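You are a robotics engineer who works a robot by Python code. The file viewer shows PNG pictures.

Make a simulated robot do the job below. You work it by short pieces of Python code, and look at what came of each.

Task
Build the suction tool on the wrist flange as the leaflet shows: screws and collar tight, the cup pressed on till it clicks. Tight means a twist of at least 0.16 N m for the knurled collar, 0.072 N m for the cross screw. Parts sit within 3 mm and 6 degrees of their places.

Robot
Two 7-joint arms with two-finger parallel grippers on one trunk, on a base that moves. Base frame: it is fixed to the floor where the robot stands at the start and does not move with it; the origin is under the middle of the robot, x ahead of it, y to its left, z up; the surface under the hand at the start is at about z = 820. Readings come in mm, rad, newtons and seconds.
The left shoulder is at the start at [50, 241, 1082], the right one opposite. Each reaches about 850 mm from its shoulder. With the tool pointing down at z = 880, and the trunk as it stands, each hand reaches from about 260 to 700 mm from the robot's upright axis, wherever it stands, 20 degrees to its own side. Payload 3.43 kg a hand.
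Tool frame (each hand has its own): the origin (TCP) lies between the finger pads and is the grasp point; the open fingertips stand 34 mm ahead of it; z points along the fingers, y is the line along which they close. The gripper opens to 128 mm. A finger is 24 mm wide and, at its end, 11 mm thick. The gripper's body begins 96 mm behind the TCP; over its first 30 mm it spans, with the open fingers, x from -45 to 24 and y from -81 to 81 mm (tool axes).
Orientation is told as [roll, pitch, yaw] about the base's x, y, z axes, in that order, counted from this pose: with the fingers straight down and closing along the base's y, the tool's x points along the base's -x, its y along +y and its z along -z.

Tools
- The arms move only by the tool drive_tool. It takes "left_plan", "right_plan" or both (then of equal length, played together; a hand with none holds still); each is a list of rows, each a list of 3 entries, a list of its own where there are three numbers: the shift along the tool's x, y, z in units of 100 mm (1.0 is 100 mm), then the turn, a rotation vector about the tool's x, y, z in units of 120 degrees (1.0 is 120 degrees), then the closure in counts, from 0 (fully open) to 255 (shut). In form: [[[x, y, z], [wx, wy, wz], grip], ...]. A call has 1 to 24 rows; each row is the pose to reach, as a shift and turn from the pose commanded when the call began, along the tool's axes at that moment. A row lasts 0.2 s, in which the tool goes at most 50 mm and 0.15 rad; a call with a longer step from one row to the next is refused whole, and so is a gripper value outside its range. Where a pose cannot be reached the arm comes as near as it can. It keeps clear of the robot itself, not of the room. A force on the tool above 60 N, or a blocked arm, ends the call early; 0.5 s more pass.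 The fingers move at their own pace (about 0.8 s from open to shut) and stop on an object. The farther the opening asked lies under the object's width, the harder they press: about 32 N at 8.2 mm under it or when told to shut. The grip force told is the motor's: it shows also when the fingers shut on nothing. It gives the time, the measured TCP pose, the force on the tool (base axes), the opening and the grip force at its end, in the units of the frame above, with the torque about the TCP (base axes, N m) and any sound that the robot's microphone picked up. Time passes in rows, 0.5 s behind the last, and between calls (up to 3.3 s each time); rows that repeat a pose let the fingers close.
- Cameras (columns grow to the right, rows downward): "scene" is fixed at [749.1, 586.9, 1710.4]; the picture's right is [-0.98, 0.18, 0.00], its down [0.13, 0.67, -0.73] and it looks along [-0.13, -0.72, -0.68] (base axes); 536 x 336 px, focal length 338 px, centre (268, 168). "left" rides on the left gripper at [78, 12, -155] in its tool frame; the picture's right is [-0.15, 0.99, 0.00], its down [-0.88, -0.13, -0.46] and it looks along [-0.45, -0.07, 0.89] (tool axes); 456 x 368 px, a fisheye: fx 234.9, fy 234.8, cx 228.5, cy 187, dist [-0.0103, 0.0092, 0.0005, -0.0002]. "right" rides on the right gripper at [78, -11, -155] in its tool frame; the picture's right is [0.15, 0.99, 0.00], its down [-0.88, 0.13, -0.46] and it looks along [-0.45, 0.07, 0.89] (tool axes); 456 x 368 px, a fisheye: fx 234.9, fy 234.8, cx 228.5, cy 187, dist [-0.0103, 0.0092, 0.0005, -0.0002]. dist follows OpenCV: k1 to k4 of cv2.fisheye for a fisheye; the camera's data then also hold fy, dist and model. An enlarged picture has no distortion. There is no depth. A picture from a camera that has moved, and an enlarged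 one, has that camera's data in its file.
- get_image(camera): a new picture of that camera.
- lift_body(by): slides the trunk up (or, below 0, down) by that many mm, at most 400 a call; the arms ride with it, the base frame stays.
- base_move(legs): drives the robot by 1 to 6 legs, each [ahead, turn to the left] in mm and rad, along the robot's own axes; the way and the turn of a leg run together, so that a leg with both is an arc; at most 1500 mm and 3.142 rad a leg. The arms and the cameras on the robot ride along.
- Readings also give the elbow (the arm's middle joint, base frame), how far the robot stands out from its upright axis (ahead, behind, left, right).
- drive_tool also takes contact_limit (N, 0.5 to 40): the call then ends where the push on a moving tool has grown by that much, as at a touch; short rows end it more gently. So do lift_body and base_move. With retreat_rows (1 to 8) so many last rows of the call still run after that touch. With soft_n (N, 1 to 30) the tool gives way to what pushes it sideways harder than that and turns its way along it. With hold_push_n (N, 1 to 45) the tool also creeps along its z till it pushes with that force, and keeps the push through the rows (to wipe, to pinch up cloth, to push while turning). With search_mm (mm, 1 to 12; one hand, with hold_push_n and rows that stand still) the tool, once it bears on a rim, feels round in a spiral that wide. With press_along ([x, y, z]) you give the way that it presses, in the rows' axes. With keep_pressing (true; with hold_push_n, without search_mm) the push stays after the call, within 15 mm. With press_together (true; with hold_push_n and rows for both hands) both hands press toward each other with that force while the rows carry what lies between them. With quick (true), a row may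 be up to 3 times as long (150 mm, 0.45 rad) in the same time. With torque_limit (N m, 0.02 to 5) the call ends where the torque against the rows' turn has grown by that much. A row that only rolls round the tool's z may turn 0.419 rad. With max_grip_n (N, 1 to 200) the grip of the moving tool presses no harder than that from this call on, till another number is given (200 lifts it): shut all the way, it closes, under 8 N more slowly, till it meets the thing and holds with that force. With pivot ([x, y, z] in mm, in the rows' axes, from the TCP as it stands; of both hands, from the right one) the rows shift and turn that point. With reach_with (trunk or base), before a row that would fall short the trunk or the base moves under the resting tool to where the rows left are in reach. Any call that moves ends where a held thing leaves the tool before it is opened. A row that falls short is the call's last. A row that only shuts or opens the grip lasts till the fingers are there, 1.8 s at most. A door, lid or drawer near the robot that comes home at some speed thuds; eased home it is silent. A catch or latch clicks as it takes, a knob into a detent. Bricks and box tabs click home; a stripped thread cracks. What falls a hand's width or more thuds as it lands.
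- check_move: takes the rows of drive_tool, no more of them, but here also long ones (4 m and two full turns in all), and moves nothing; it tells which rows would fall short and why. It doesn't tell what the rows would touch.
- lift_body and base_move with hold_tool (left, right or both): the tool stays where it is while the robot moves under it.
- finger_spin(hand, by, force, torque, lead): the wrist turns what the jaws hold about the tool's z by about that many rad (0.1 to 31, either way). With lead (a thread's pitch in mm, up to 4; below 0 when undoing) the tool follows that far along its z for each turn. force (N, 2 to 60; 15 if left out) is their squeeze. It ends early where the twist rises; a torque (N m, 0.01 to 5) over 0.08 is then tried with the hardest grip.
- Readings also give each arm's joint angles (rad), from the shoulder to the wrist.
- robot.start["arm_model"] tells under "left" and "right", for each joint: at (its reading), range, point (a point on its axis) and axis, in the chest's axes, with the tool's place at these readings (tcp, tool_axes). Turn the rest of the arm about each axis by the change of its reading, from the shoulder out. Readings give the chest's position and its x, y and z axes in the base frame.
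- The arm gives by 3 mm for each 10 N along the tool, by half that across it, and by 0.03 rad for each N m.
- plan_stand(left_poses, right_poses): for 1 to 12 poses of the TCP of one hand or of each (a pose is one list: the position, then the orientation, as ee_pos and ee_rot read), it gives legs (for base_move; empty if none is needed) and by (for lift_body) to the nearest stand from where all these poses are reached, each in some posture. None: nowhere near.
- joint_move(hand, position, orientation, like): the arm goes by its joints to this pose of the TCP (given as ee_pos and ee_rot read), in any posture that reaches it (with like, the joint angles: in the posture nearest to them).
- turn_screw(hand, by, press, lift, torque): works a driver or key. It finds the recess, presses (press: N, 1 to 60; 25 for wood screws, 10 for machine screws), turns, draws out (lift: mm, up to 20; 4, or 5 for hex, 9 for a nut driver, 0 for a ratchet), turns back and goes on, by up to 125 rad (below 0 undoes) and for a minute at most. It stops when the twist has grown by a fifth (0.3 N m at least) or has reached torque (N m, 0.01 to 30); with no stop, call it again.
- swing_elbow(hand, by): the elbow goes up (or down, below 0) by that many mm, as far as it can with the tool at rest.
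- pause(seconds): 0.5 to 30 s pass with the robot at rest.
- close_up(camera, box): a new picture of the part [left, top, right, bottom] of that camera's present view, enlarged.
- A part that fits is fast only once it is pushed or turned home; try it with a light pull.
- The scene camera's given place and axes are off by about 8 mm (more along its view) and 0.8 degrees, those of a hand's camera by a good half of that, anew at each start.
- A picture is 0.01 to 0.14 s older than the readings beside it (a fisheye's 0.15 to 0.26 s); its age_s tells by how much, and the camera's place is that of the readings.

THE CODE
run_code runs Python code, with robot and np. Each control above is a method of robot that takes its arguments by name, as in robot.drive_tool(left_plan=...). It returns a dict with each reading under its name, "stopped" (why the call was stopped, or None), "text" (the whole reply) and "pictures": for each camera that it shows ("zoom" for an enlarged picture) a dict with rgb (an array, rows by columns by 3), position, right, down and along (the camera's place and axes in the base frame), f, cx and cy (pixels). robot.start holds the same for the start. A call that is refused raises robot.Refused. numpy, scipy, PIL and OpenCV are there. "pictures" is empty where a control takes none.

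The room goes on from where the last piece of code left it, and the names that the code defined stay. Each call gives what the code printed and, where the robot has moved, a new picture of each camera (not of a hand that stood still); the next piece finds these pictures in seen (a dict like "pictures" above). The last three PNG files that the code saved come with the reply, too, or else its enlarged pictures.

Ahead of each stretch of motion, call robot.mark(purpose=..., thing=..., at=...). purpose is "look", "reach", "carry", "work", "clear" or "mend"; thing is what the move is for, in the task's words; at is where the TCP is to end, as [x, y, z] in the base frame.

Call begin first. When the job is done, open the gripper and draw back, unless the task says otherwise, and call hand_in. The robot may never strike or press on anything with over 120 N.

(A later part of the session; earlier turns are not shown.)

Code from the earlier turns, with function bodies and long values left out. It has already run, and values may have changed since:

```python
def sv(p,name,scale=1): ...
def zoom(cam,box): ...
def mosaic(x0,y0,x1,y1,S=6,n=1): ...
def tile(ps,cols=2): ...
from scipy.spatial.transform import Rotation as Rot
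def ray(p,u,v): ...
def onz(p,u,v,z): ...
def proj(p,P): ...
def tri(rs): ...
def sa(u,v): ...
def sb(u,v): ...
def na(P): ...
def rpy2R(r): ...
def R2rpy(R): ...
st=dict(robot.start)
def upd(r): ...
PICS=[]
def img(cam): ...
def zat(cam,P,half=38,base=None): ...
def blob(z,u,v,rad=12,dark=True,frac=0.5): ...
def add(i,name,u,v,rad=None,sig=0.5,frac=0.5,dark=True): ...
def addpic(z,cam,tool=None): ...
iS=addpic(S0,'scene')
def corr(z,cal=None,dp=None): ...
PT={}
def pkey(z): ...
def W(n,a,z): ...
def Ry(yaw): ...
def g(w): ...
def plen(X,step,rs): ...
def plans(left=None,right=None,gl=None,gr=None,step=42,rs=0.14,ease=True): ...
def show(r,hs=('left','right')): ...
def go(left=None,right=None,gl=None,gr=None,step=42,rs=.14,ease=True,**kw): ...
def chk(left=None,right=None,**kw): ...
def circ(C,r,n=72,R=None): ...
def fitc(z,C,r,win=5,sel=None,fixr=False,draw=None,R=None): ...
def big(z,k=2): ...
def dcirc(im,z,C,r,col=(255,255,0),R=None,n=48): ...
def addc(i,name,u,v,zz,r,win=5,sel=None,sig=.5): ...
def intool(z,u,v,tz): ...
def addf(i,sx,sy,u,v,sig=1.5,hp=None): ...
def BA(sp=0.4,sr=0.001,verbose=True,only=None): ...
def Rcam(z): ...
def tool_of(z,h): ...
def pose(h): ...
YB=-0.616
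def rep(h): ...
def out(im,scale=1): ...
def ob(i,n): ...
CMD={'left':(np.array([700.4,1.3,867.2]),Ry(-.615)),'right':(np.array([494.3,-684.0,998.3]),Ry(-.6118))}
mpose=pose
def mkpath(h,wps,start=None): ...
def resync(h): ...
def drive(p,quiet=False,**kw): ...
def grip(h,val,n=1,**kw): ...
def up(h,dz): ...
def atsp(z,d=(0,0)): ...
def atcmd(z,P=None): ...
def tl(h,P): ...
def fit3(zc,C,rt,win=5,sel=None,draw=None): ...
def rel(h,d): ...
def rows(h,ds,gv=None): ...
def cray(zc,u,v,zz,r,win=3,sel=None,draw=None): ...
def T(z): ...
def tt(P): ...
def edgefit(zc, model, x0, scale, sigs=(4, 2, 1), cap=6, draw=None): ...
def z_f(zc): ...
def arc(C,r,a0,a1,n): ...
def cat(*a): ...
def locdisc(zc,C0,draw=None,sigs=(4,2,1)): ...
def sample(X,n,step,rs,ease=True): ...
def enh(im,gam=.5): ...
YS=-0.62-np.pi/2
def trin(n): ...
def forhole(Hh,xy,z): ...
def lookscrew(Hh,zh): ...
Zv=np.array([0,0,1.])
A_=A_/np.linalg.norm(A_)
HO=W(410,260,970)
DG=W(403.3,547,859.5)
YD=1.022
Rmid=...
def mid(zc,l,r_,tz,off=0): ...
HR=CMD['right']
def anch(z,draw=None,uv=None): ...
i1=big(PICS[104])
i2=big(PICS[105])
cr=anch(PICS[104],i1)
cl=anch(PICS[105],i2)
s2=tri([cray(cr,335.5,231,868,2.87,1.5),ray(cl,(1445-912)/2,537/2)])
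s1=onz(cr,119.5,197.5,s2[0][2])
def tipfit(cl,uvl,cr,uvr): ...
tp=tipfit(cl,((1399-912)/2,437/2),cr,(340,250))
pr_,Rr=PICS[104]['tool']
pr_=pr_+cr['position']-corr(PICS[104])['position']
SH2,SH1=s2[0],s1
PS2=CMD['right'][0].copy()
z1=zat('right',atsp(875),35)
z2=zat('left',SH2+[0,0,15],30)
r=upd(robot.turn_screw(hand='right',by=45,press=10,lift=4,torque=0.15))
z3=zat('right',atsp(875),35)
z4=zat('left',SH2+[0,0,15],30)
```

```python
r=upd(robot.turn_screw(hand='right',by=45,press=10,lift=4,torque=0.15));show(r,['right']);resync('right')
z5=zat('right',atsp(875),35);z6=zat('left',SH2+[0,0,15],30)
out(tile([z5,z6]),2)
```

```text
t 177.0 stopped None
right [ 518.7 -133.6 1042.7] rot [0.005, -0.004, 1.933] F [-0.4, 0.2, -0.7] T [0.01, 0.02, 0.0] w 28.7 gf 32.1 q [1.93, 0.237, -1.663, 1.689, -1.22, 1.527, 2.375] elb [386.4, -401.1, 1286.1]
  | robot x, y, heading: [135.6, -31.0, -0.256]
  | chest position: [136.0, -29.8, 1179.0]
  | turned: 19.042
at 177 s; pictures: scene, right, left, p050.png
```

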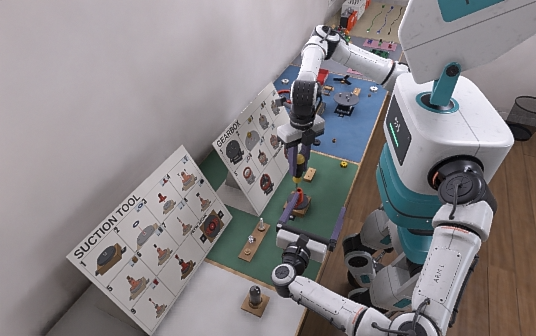

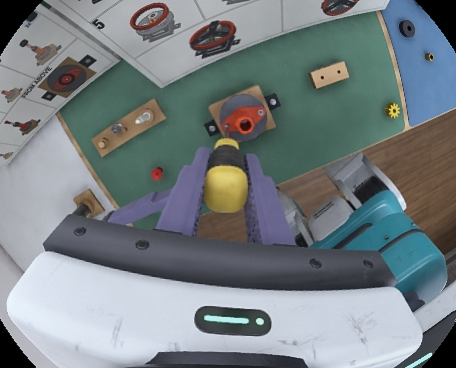

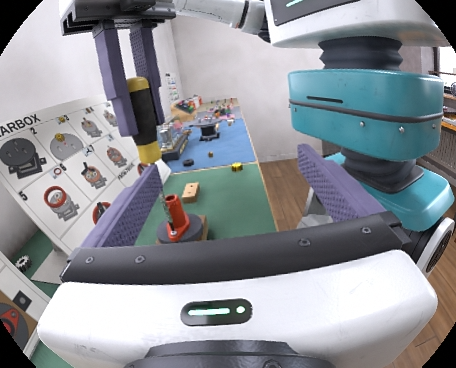

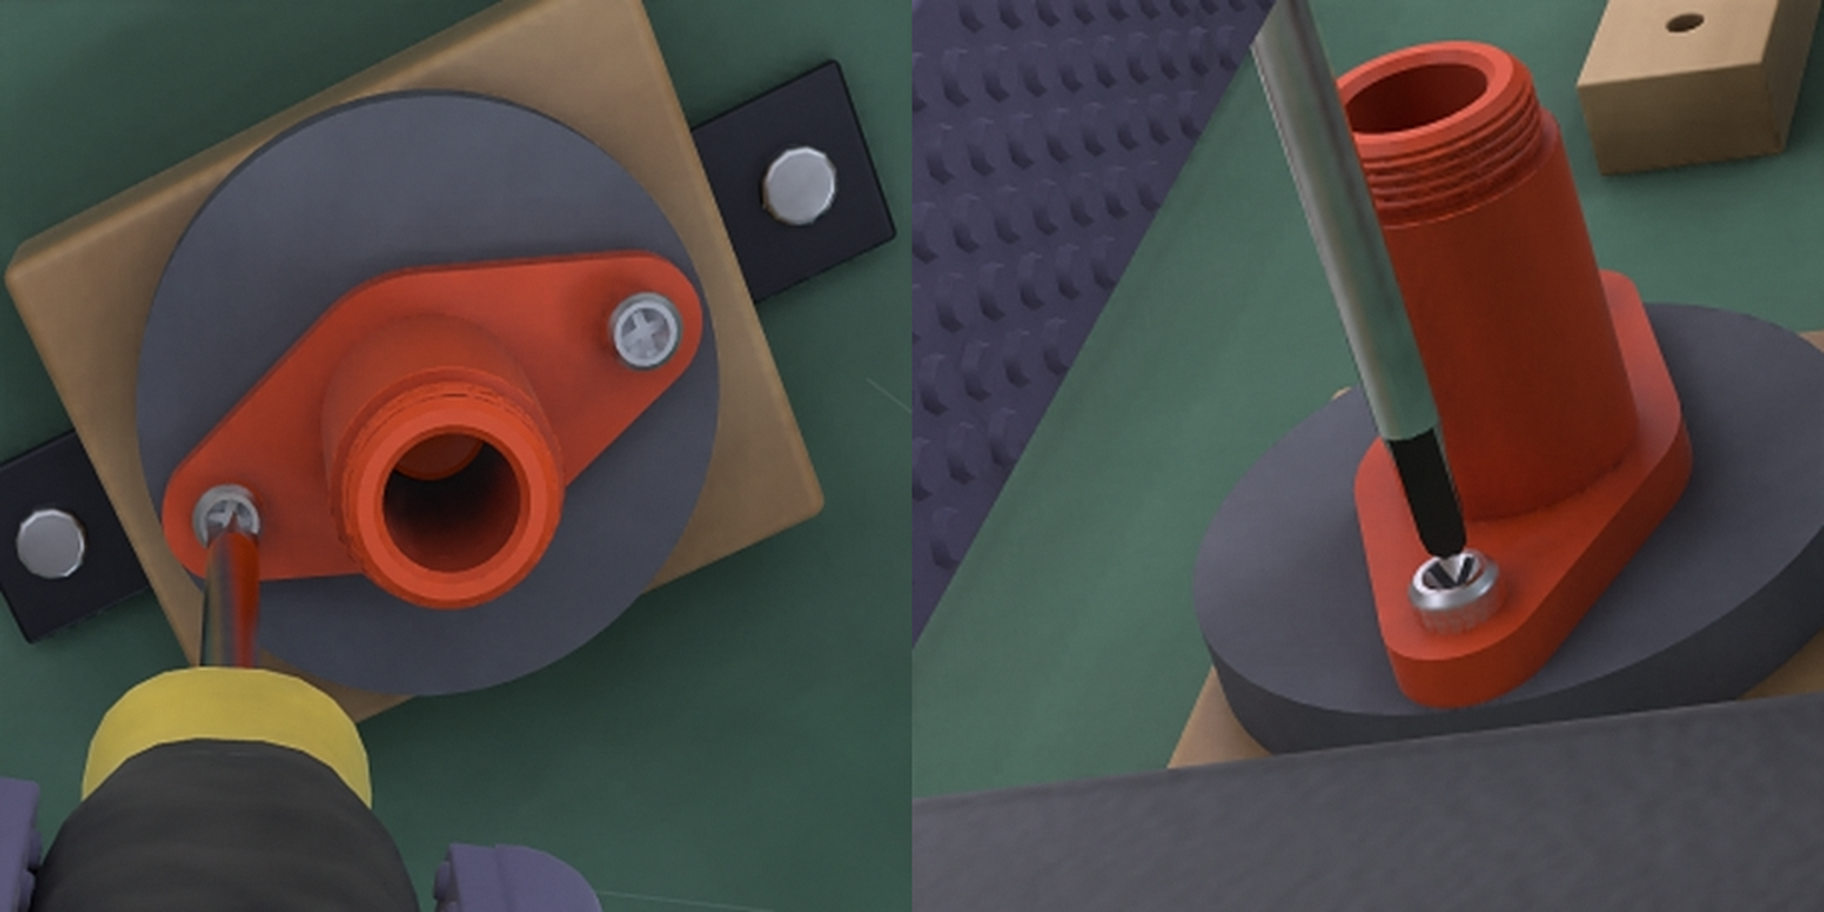

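```python
cl=anch(z6);o,d=ray(cl,(1452-912)/2,573/2);print(o+d*((SH2-o)@A_)/(d@A_))
r=upd(robot.turn_screw(hand='right',by=20,press=10,lift=4,torque=0.15));show(r,['right']);resync('right')
z5=zat('right',atsp(875),35);z6=zat('left',SH2+[0,0,15],30)
out(tile([z5,z6]),2)
```

```text
left shift [-1.12 -1.14  0.66] 1.4978954047972164
[ 519.42 -131.43  865.07]
t 185.6 stopped the twist has grown
right [ 518.1 -132.9 1036.7] rot [0.002, 0.005, -1.072] F [-0.5, 0.6, 0.2] T [-0.02, -0.02, 0.0] w 28.7 gf 31.9 q [1.74, 0.243, -1.466, 1.703, -1.388, 1.684, -0.848] elb [398.7, -405.6, 1231.7]
  | robot x, y, heading: [135.6, -31.0, -0.256]
  | chest position: [135.1, -31.4, 1180.1]
  | turned: 1.431
  | stopped: the twist has grown
at 186 s; pictures: scene, right, p051.png
```

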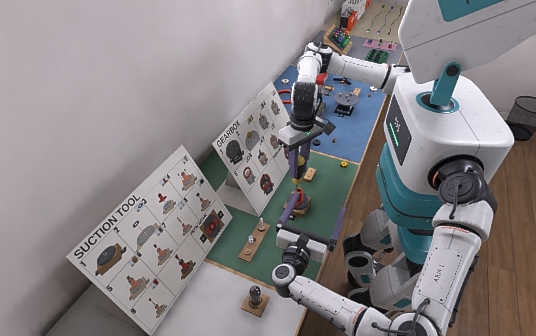

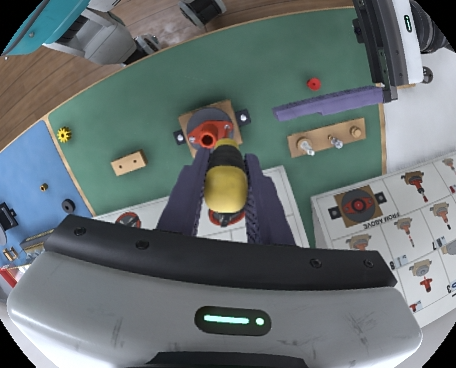

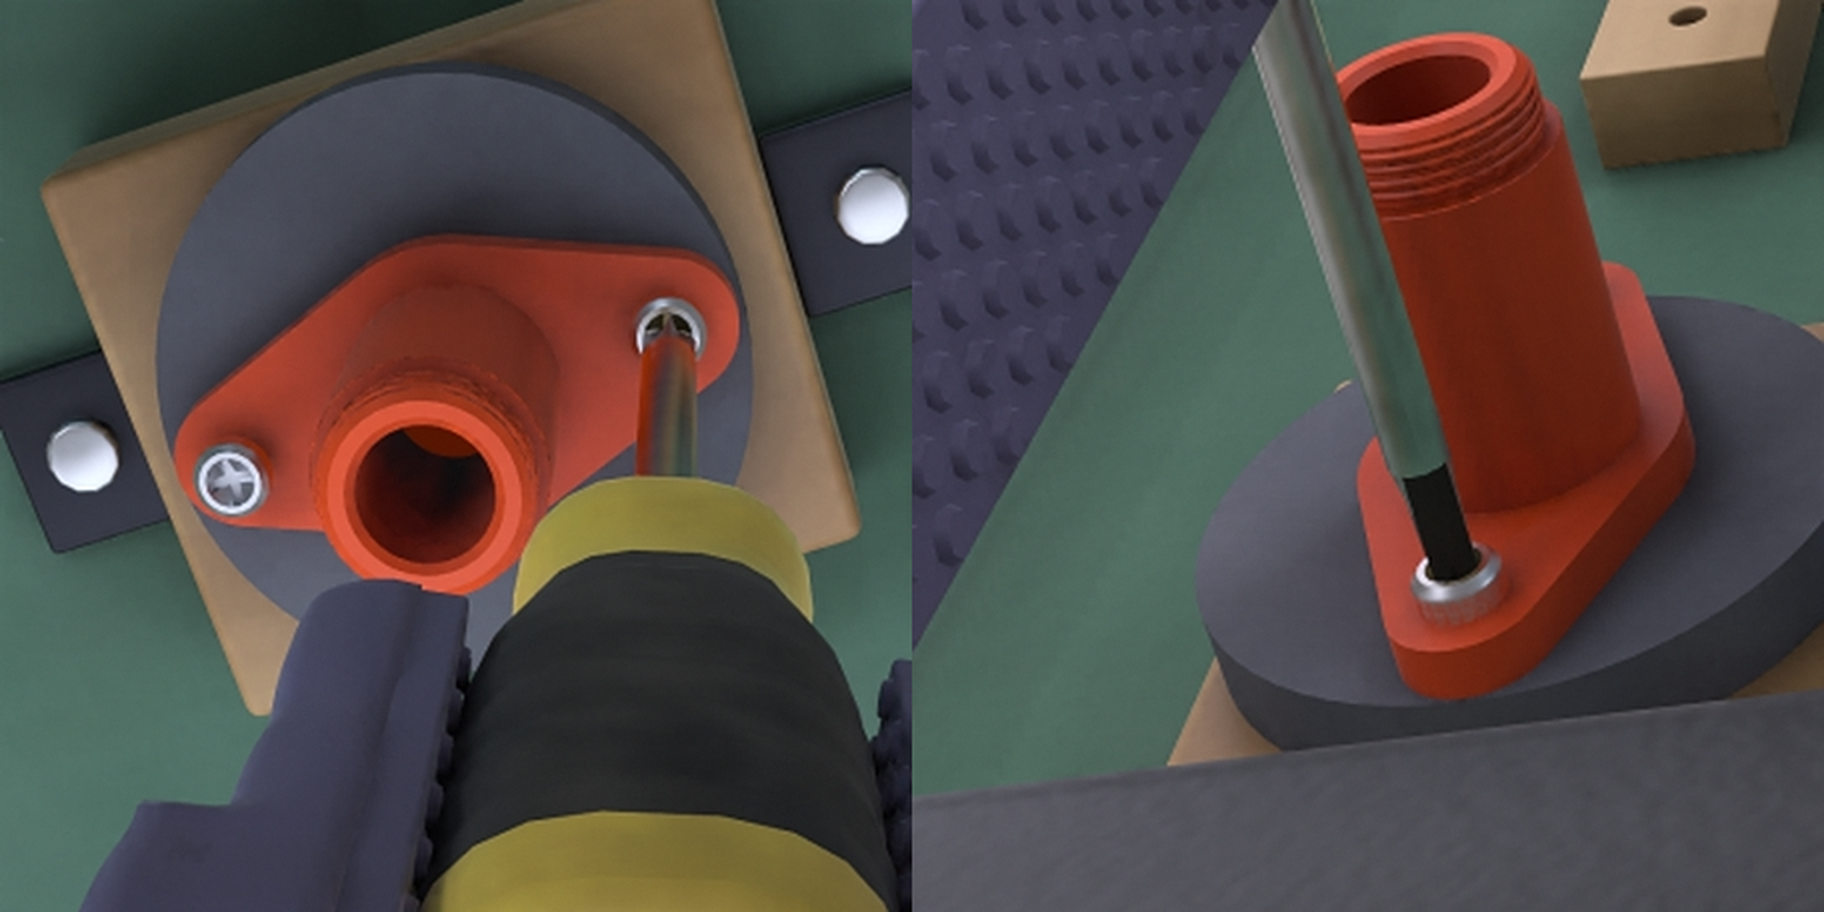

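```python
y0=st['right_ee_rot'][2]
r=drive(rows('right',[[0,0,0,0,0,0]]*3+[[0,0,0,0,0,a_] for a_ in np.arange(.02,.31,.02)]),hold_push_n=10,torque_limit=0.12)
print(y0-st['right_ee_rot'][2])
```

```text
t 188.3 stopped stopped in row 11 (right hand): the torque grew by the amount asked; the commanded pose is now the measured one
right [ 517.7 -132.7 1036.7] rot [0.005, 0.002, -1.196] F [-0.5, -0.7, 0.6] T [-0.05, -0.04, 0.06] w 28.7 gf 32.3 q [1.745, 0.243, -1.471, 1.707, -1.386, 1.681, -0.723] elb [398.6, -405.0, 1236.6]
  | right joints allow a turn about the tool's z of: [4.538, -2.269]
  | robot x, y, heading: [135.6, -31.0, -0.256]
  | chest position: [135.2, -31.4, 1180.1]
  | stopped in row 11 (right hand): the torque grew by the amount asked; the commanded pose is now the measured one
  cmd right_plan [ 518.   -133.32 1037.06] [    4.99     0.42 -1195.39]
0.12399999999999989
at 188 s; pictures: scene, right
```

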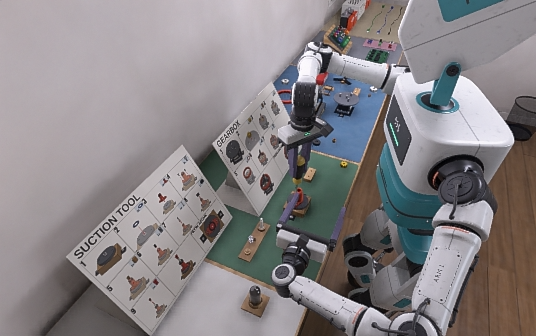

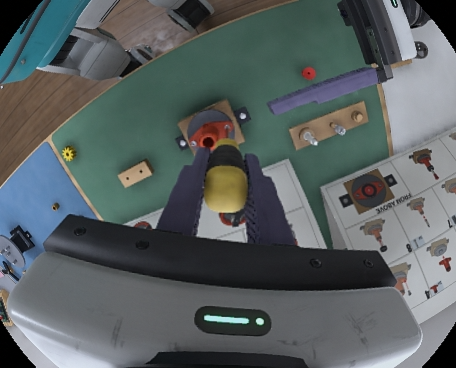

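```python
PS1=PS2+(SH1-SH2)
robot.mark(purpose='carry',thing='screwdriver to the second cross screw',at=PS1.tolist())
p0,R0r=CMD['right'];Rb=R0r@Rot.from_rotvec([0,0,-.06]).as_matrix()
go(right=[(p0+[0,0,1],Rb),(p0+[0,0,16],Rb),(W(480,182,1056),Ry(-1.0)),(W(472,163,1056),Ry(-.87)),(W(480,143,1056),Ry(-.74)),(PS1+[0,0,5],Ry(YB)),(PS1,None)],step=16)
z1=zat('right',atsp(875),35);z2=zat('left',SH1+[0,0,25],30);z3=zat('scene',SH1+[0,0,25],22);print(z1['id'])
i1=big(z1);i2=big(z2);cr=anch(z1,i1)
out(tile([i1,i2]))
```

```text
t 190.4 stopped None
right [ 485.5 -177.1 1049.8] rot [-0.001, 0.005, -0.618] F [1.0, 0.3, -1.1] T [0.0, 0.0, 0.02] w 28.7 gf 31.7 q [1.717, 0.401, -1.389, 1.878, -1.365, 1.754, -1.276] elb [373.4, -450.5, 1227.4]
  | right joints allow a turn about the tool's z of: [5.061, -1.745]
  | robot x, y, heading: [135.6, -31.0, -0.256]
  | chest position: [135.2, -31.5, 1180.3]
  cmd right_plan [ 485.77 -176.89 1049.2 ] [   0.    0. -616.]
115
right shift [ 0.18  1.6  -0.44] 3.351867152820644
at 190 s; pictures: scene, right, p052.png
```

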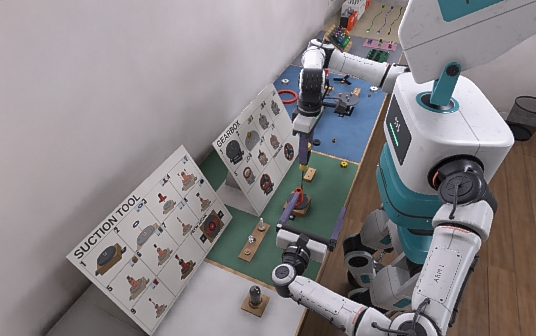

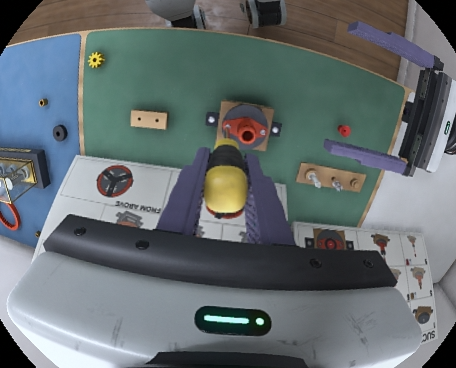

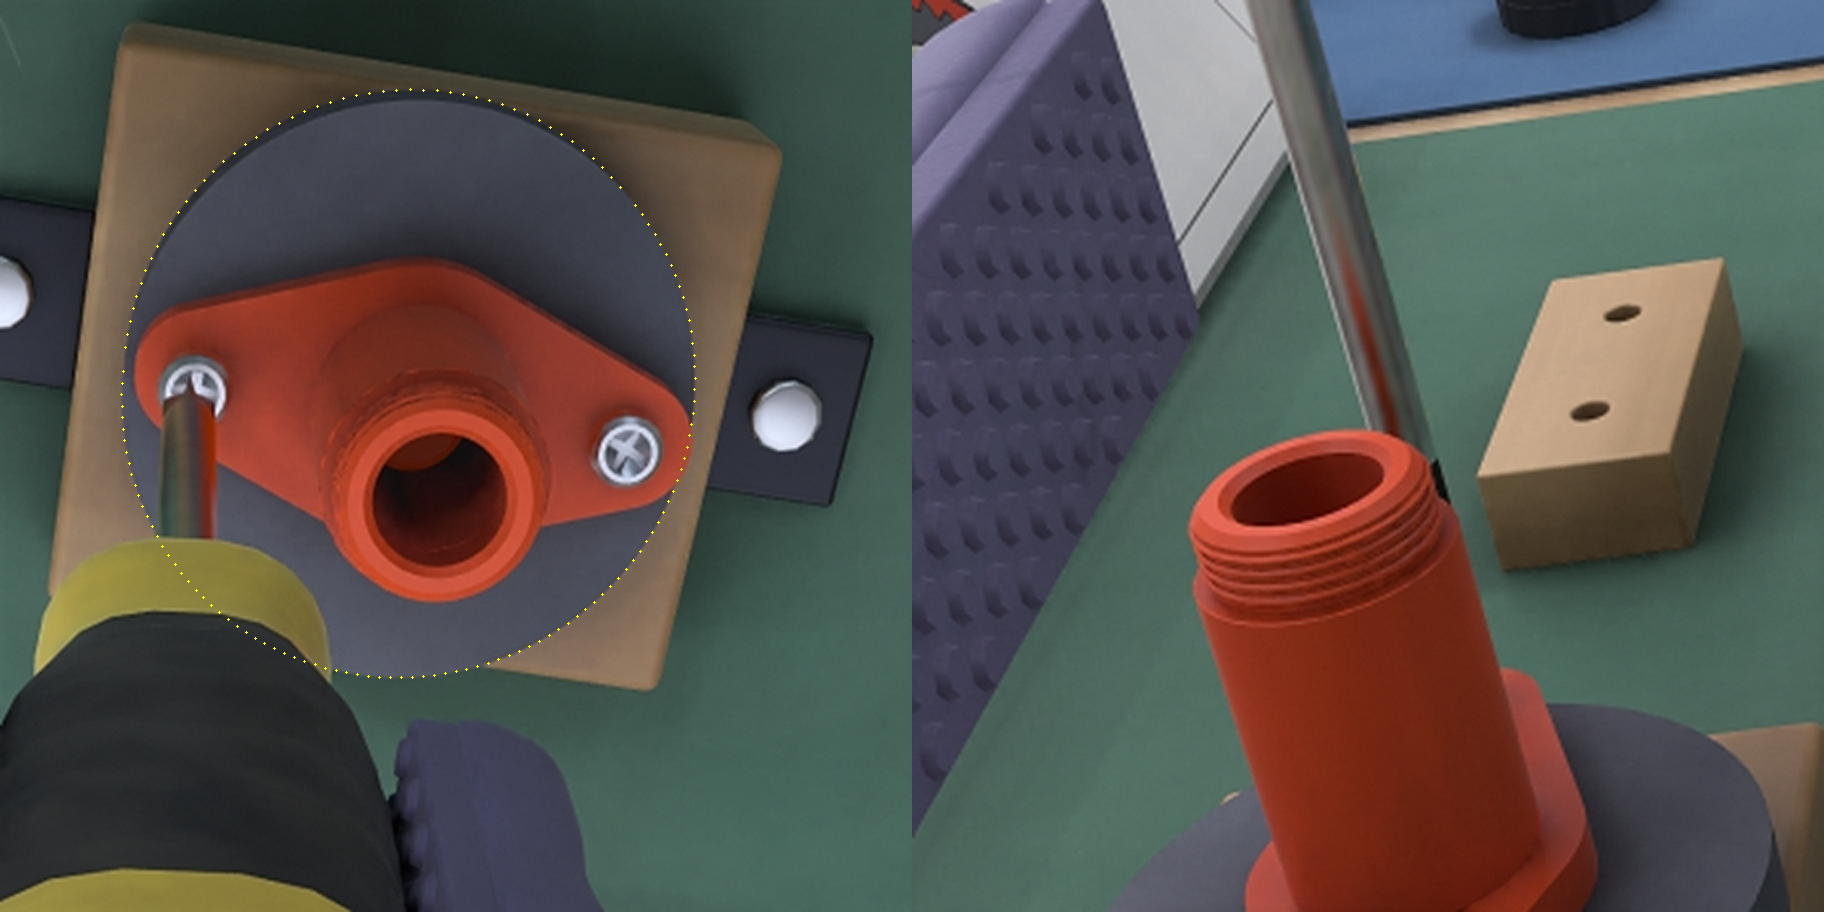

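```python
robot.mark(purpose='work',thing='second cross screw',at=(PS1-[0,0,12]).tolist())
r=upd(robot.turn_screw(hand='right',by=45,press=10,lift=4,torque=0.15));show(r,['right']);resync('right')
z5=zat('right',atsp(875),35);ims=[z5]
if not r['stopped'] and r.get('turned',0)>3:
    r=upd(robot.turn_screw(hand='right',by=45,press=10,lift=4,torque=0.15));show(r,['right']);resync('right')
    ims.append(zat('right',atsp(875),35))
out(tile(ims),2)
```

```text
t 247.9 stopped None
right [ 486.5 -176.9 1045.8] rot [-0.002, -0.005, 2.012] F [0.8, -0.1, -1.1] T [0.0, -0.02, 0.0] w 28.7 gf 32.1 q [1.927, 0.417, -1.635, 1.88, -1.232, 1.546, 2.318] elb [357.5, -451.5, 1281.3]
  | robot x, y, heading: [135.6, -31.0, -0.256]
  | chest position: [135.4, -31.4, 1179.9]
  | turned: 8.43
t 299.9 stopped None
right [ 488.2 -177.6 1042.6] rot [0.004, 0.0, 2.368] F [0.2, 0.3, -0.2] T [0.02, 0.0, 0.03] w 28.7 gf 32.3 q [1.852, 0.41, -1.557, 1.878, -1.286, 1.614, 1.99] elb [367.0, -451.0, 1262.3]
  | robot x, y, heading: [135.6, -31.0, -0.256]
  | chest position: [135.1, -31.5, 1179.7]
  | turned: 17.488
at 300 s; pictures: scene, right, left, p053.png
```

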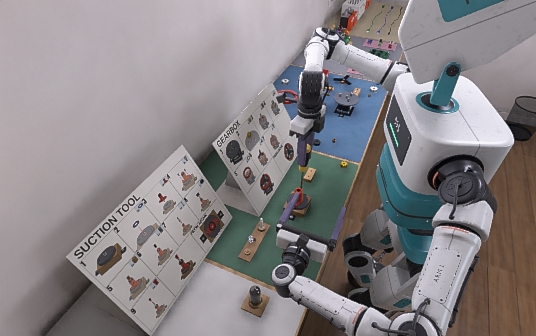

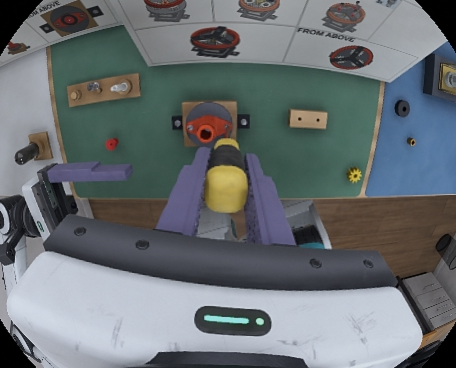

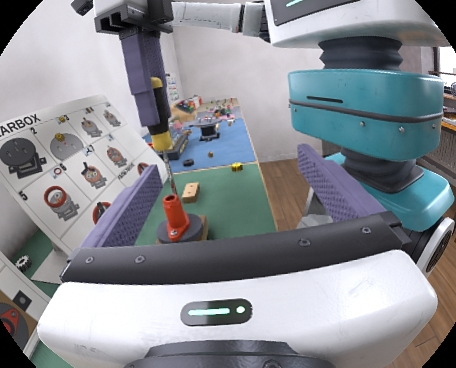

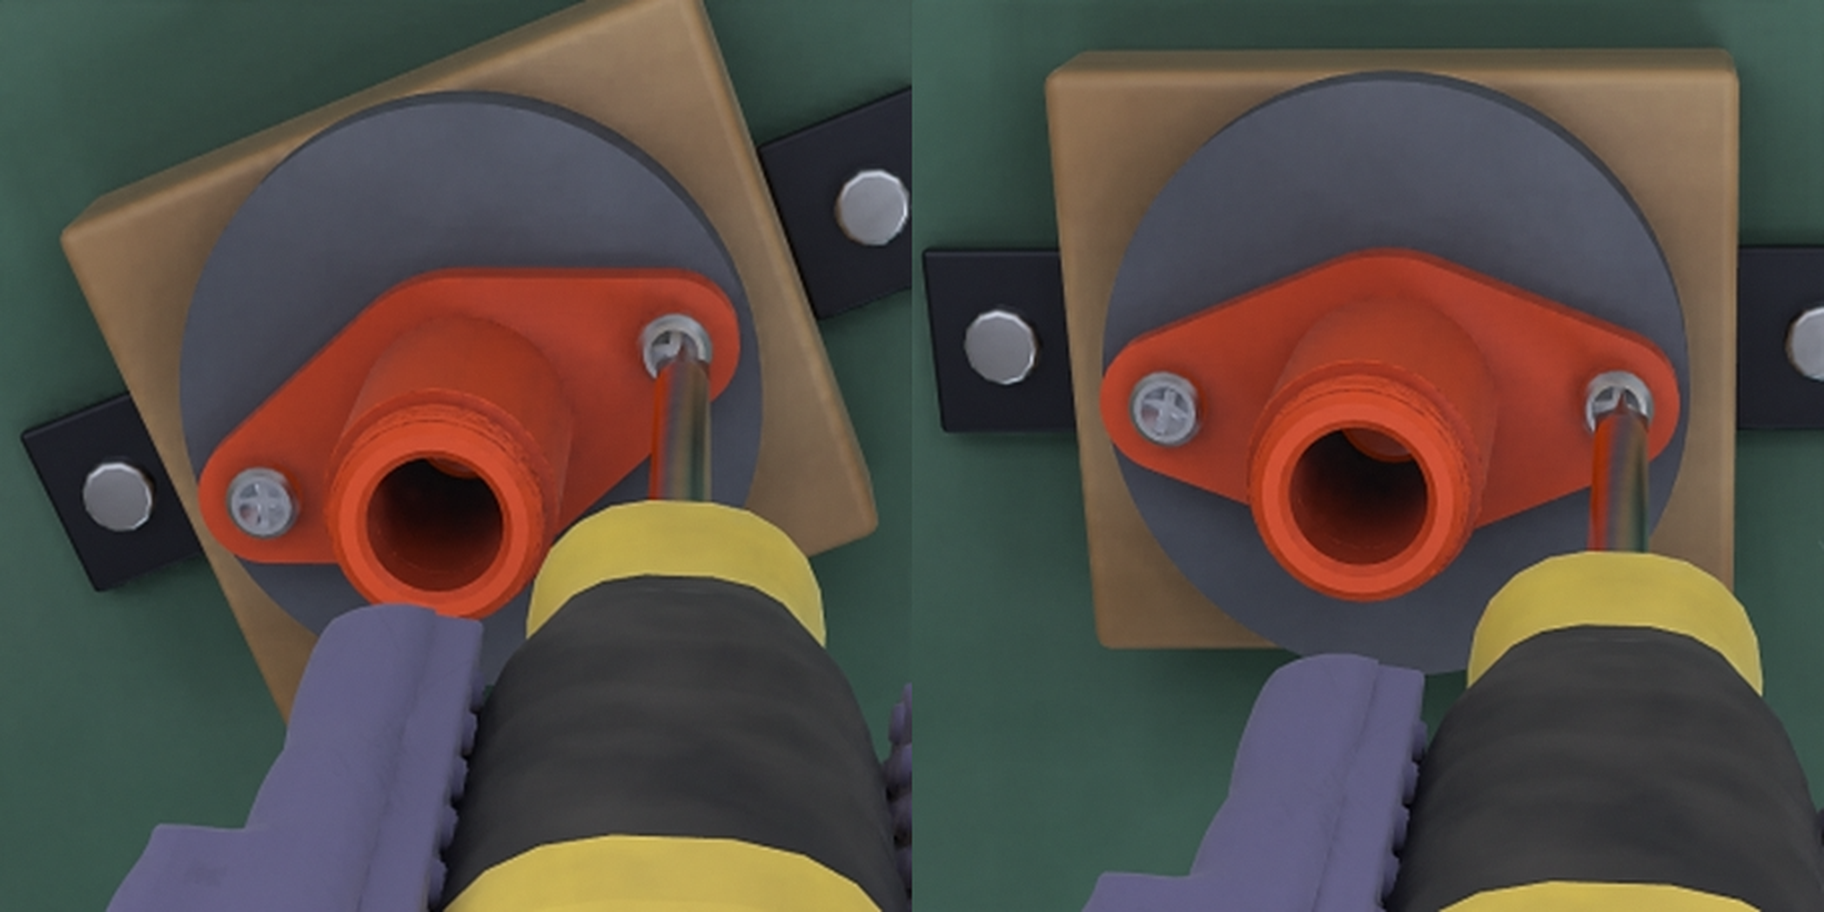

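```python
r=upd(robot.turn_screw(hand='right',by=20,press=10,lift=4,torque=0.15));show(r,['right']);resync('right')
z5=zat('right',atsp(875),35);z6=zat('left',SH1+[0,0,25],30);print(z5['id'])
out(tile([z5,z6]),2)
```

```text
t 316.7 stopped the twist has grown
right [ 488.3 -176.9 1038.1] rot [-0.003, 0.004, -1.076] F [-0.7, -0.1, -0.1] T [-0.02, 0.0, 0.0] w 28.7 gf 32.1 q [1.702, 0.401, -1.41, 1.878, -1.384, 1.733, -0.824] elb [376.8, -451.0, 1220.0]
  | robot x, y, heading: [135.6, -31.0, -0.256]
  | chest position: [135.3, -29.5, 1179.4]
  | turned: 3.299
  | stopped: the twist has grown
120
at 317 s; pictures: scene, right, left, p054.png
```

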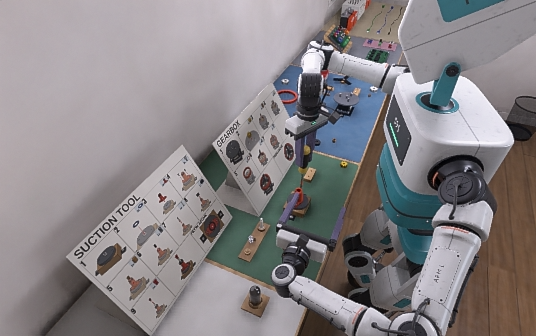

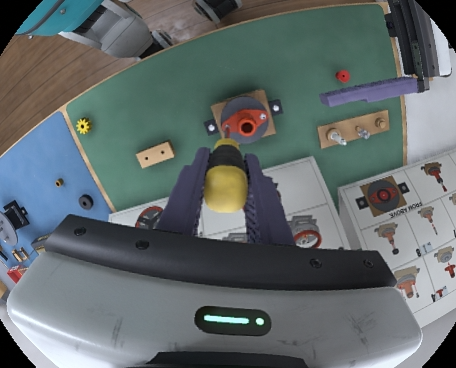

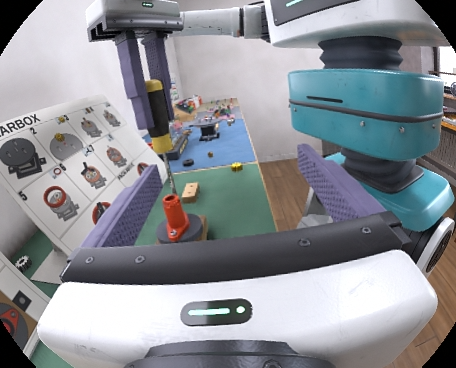

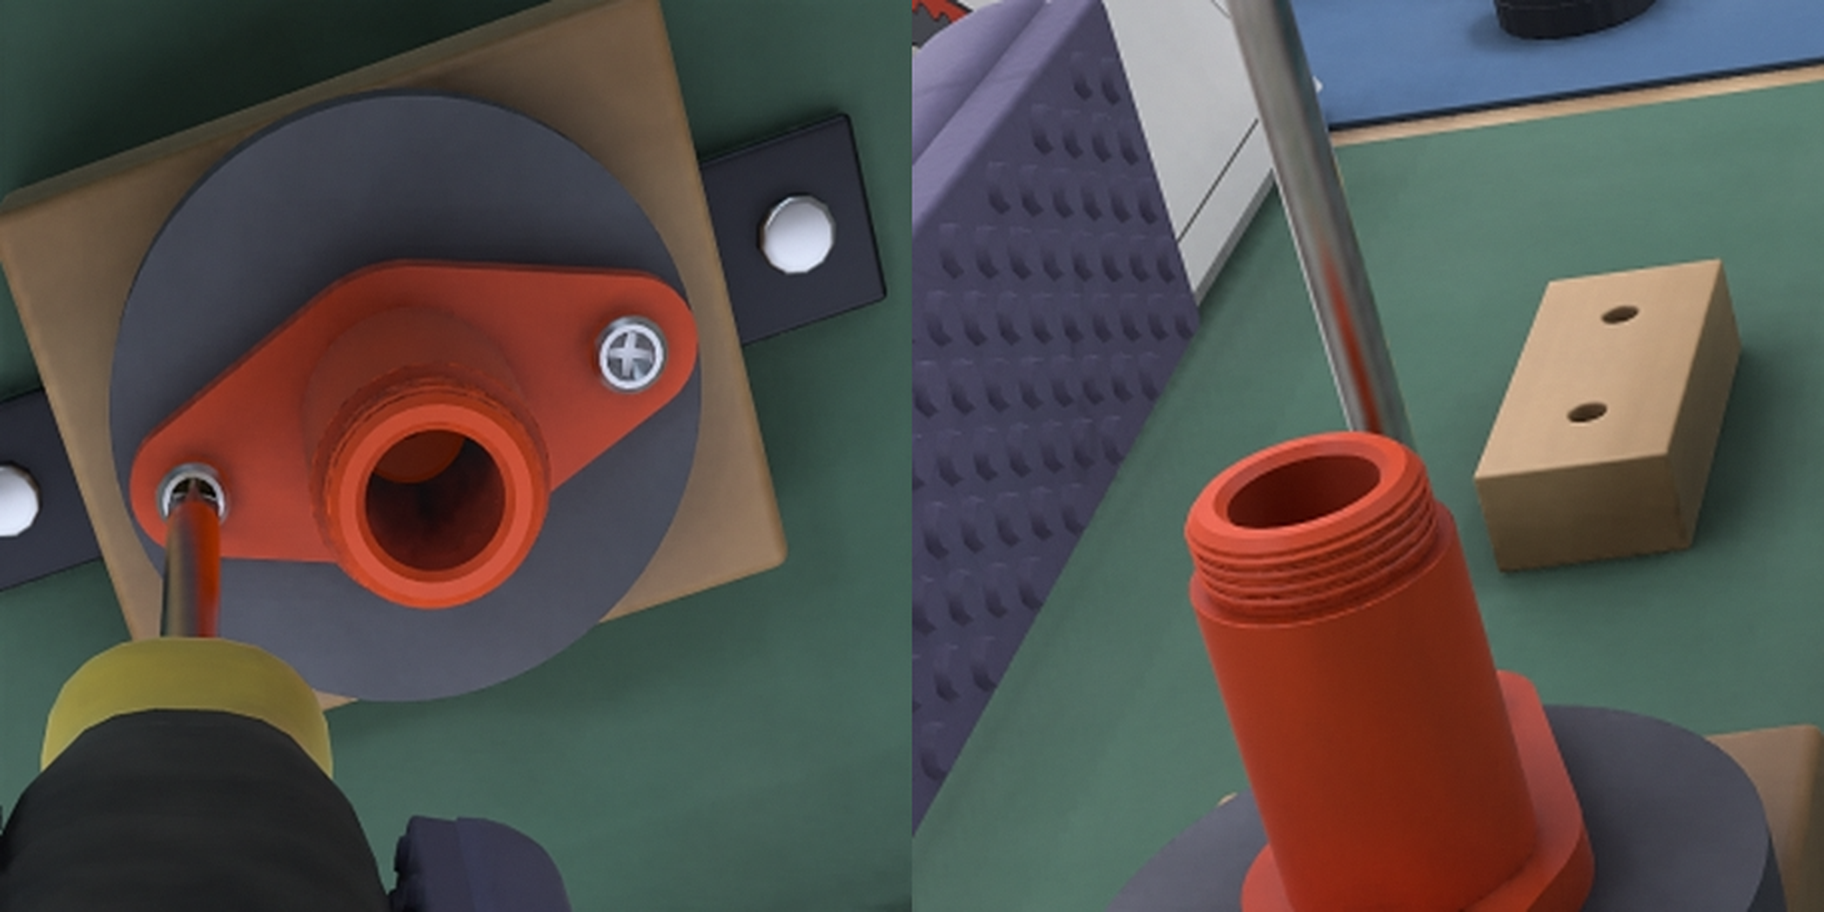

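```python
robot.mark(purpose='carry',thing='screwdriver (back to the left hand)',at=HR[0].tolist())
p0,R0r=CMD['right']
go(right=[(p0+[0,0,14],None)],step=7,ease=False,quiet=True)
go(right=[(W(450,145,1056),Ry(-.9)),(W(412,205,1038),Ry(-.62)),(HR[0]-22*A_,HR[1]),HR],left=[(CMD['left'][0],None)],gl=g(56),step=24)
za_=zat('left',HO+[0,0,10],60);zc_=zat('right',HO,60);print(za_['id'],zc_['id']);out(tile([big(za_),big(zc_)]))
```

```text
t 319.7 stopped None
left [495.1  -6.  971.2] rot [-2.735, 1.567, -1.774] F [-0.9, -0.7, -0.5] T [-0.04, 0.0, -0.02] w 56.6 gf 0.0 q [0.866, 1.03, -1.312, 1.672, 2.847, -1.279, 1.241] elb [446.2, 399.7, 1069.5]
right [ 481.9  -25.5 1022.3] rot [-0.055, -0.003, -0.511] F [0.1, -0.5, -0.6] T [0.0, 0.02, -0.01] w 28.7 gf 31.9 q [1.7, -0.096, -1.443, 1.587, -1.422, 1.733, -1.19] elb [426.7, -305.2, 1220.2]
  | left joints allow a turn about the tool's z of: [4.887, -1.745]
  | right joints allow a turn about the tool's z of: [4.363, -1.745]
  | robot x, y, heading: [135.6, -31.0, -0.256]
  | chest position: [135.3, -29.3, 1179.5]
  cmd left_plan [497.03  -5.2  970.  ] [-959.5 1570.8    0. ]
  cmd right_plan [ 480.61  -25.44 1023.  ] [ -57.87   -6.77 -515.8 ]
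122 123
at 320 s; pictures: scene, right, left, p055.png
```

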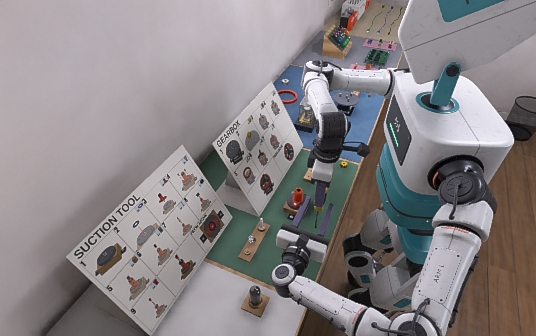

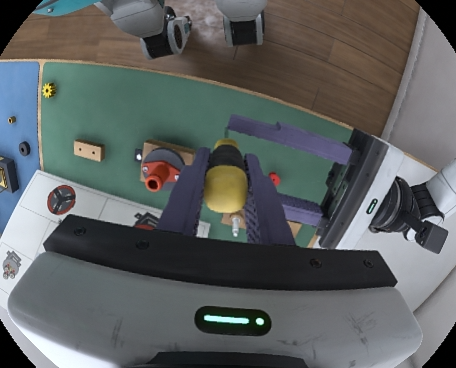

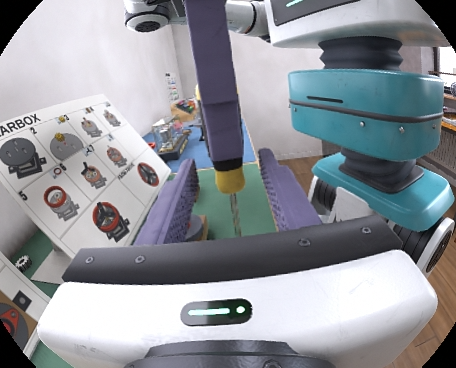

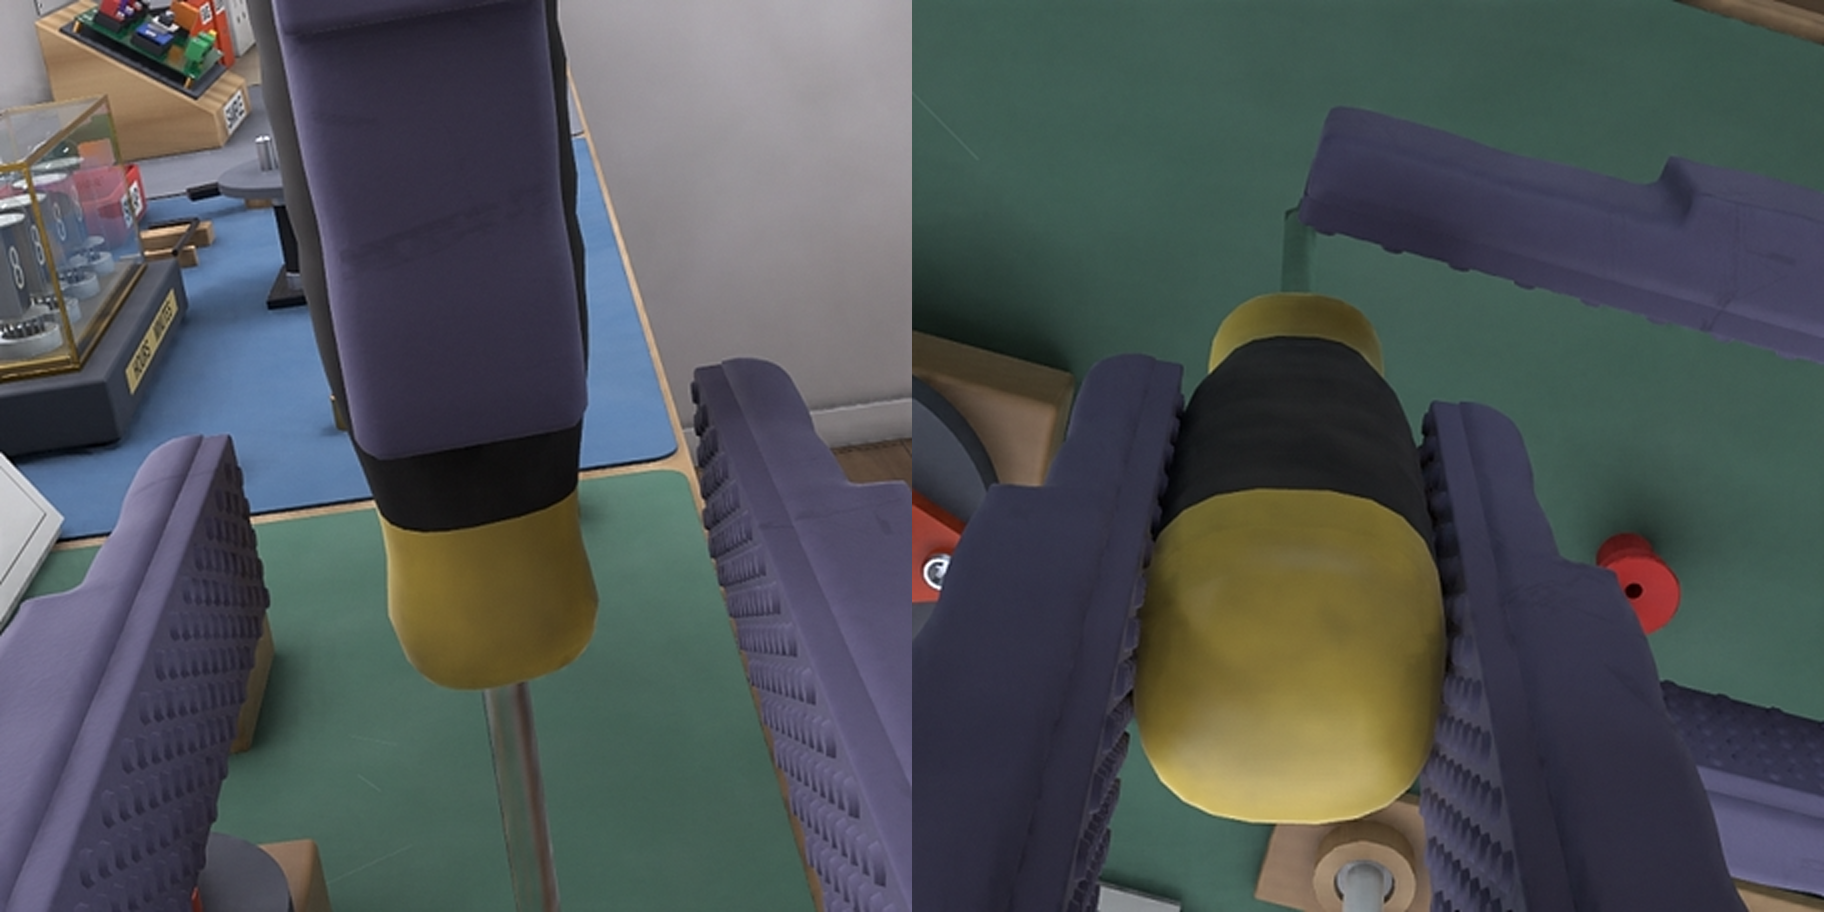

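```python
zb=T(PICS[122]);print('band',mid(zb,(382,522),(578,491),22),'bulb',mid(zb,(389,605),(597,600),22),'shaft',mid(zb,(483,690),(529,684),22),mid(zb,(517,908),(560,905),25))
Sc=corr(PICS[iS]);m=lambda u,v:(270+u/9,25+v/9)
for n,uv,zz in(('filter top',m(898,627),835),('filter foot',m(897,641),822),('gear',m(937,571),835),('plate',m(690,660),880),('strip',m(774,603),840)): print(n,na(onz(Sc,*uv,zz)))
PT['filt']=onz(Sc,*m(898,627),835);F=PT['filt']
for y in(-1.8,-2.19,-2.6):
    chk(right=[(up('right',75),None),(W(470,50,1080),Ry(-.9)),(W(480,-250,1040),Ry((y-.9)/2)),(W(440,-520,1000),Ry(y))],step=48)
    pl={'right_plan':[[(r_[:3]/100).tolist(),(r_[3:]/np.radians(120)).tolist(),0] for r_ in mkpath('right',[(up('right',75),None),(W(470,50,1080),Ry(-.9)),(W(480,-250,1040),Ry((y-.9)/2)),(W(440,-520,1000),Ry(y)),(F+[0,0,110],None),(F+[0,0,27],None)])[1:]]}
    print(y,robot.check_move(**pl)['text'])
```

```text
band (array([ 2.41,  1.17, 22.  ]), np.float64(24.108292669476473)) bulb (array([-10.58,   0.99,  22.  ]), np.float64(25.963594012809402)) shaft (array([-22.69,   0.97,  22.  ]), np.float64(5.944888149090532)) (array([-59.41,   0.61,  25.  ]), np.float64(6.009346545931106))
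filter top [ 420.73 -664.83  835.  ]
filter foot [ 420.24 -672.66  822.  ]
gear [ 412.9  -735.84  835.  ]
plate [ 505.74 -507.22  880.  ]
strip [ 488.68 -653.79  840.  ]
21 rows: every row is in reach
-1.8 every row is in reach
21 rows: every row is in reach
-2.19 every row is in reach
21 rows: every row is in reach
-2.6 every row is in reach
at 320 s; pictures: scene
```

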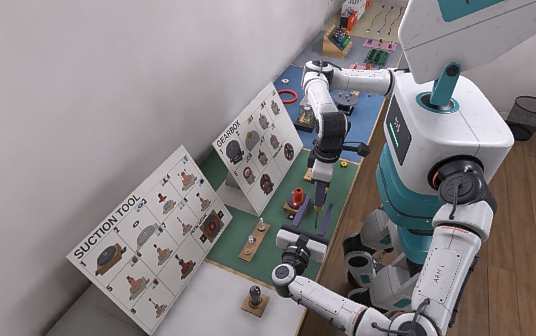

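```python
grip('left',255,max_grip_n=200)
if 24<st['left_gripper_width']<31:
    robot.mark(purpose='clear',thing='screwdriver',at=rel('right',[0,0,-72]).tolist())
    grip('right',g(46),quiet=True)
    go(right=[(rel('right',[0,0,-72]),None)],step=36,ease=False,quiet=True)
    robot.mark(purpose='carry',thing='screwdriver back to its place (left hand); right hand reaches for the filter',at=DG.tolist())
    pl=plans(left=[(W(404,490,975),Rmid),(DG+[0,0,60],Ry(YD)),(DG+[0,0,12],None)],right=[(W(470,50,1080),Ry(-.9)),(W(480,-250,1040),Ry(-1.55)),(W(430,-520,995),Ry(-2.1)),(F+[0,0,135],Ry(YS)),(F+[0,0,95],None)],step=49,gr=g(30))
    print(len(pl['left_plan']));t=robot.check_move(**pl)['text'];print(t)
    if t.startswith('every'):
        drive(pl)
        z1=zat('right',F,35);z2=zat('scene',F+[0,0,20],25);z3=zat('scene',W(403,545,838),40);z4=zat('scene',atsp(875),25);print(z1['id'],z2['id'])
        out(z1,2);out(tile([z2,z3,z4]),1.7)
```

```text
t 320.7 stopped None
left [495.   -5.9 971.2] rot [-2.919, 1.568, -1.961] F [0.8, 0.5, 1.4] T [-0.01, 0.0, -0.03] w 28.4 gf 32.4 q [0.866, 1.03, -1.312, 1.672, 2.847, -1.281, 1.243] elb [446.2, 399.7, 1069.5]
  | left joints allow a turn about the tool's z of: [4.887, -1.745]
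  | robot x, y, heading: [135.6, -31.0, -0.256]
  | chest position: [135.4, -29.4, 1179.5]
  cmd left_plan [497.03  -5.2  970.  ] [-959.5 1570.8    0. ]
23
every row is in reach
t 327.4 stopped None
left [641.7 214.4 871.1] rot [-0.001, 0.005, 1.023] F [0.5, -0.1, -1.3] T [-0.01, -0.01, 0.0] w 28.2 gf 31.9 q [1.189, 1.208, -1.34, 1.826, 1.414, -1.477, 1.892] elb [434.3, 431.6, 1138.2]
right [ -37.1 -784.9  927.8] rot [0.002, 0.002, -2.187] F [0.3, 0.6, -0.1] T [-0.05, 0.02, 0.01] w 29.8 gf 0.1 q [1.529, 2.176, -1.634, 1.155, -1.508, 1.492, -2.239] elb [-100.9, -494.0, 1187.4]
  | left joints allow a turn about the tool's z of: [4.887, -1.047]
  | right joints allow a turn about the tool's z of: [5.236, -0.698]
  | robot x, y, heading: [135.6, -31.0, -0.256]
  | chest position: [135.8, -31.7, 1181.2]
  cmd left_plan [644.2  216.47 871.5 ] [   0.    0. 1022.]
  cmd right_plan [ -37.03 -785.9   930.  ] [    0.      0.  -2190.8]
124 125
at 327 s; pictures: scene, right, left, p056.png, p057.png
```

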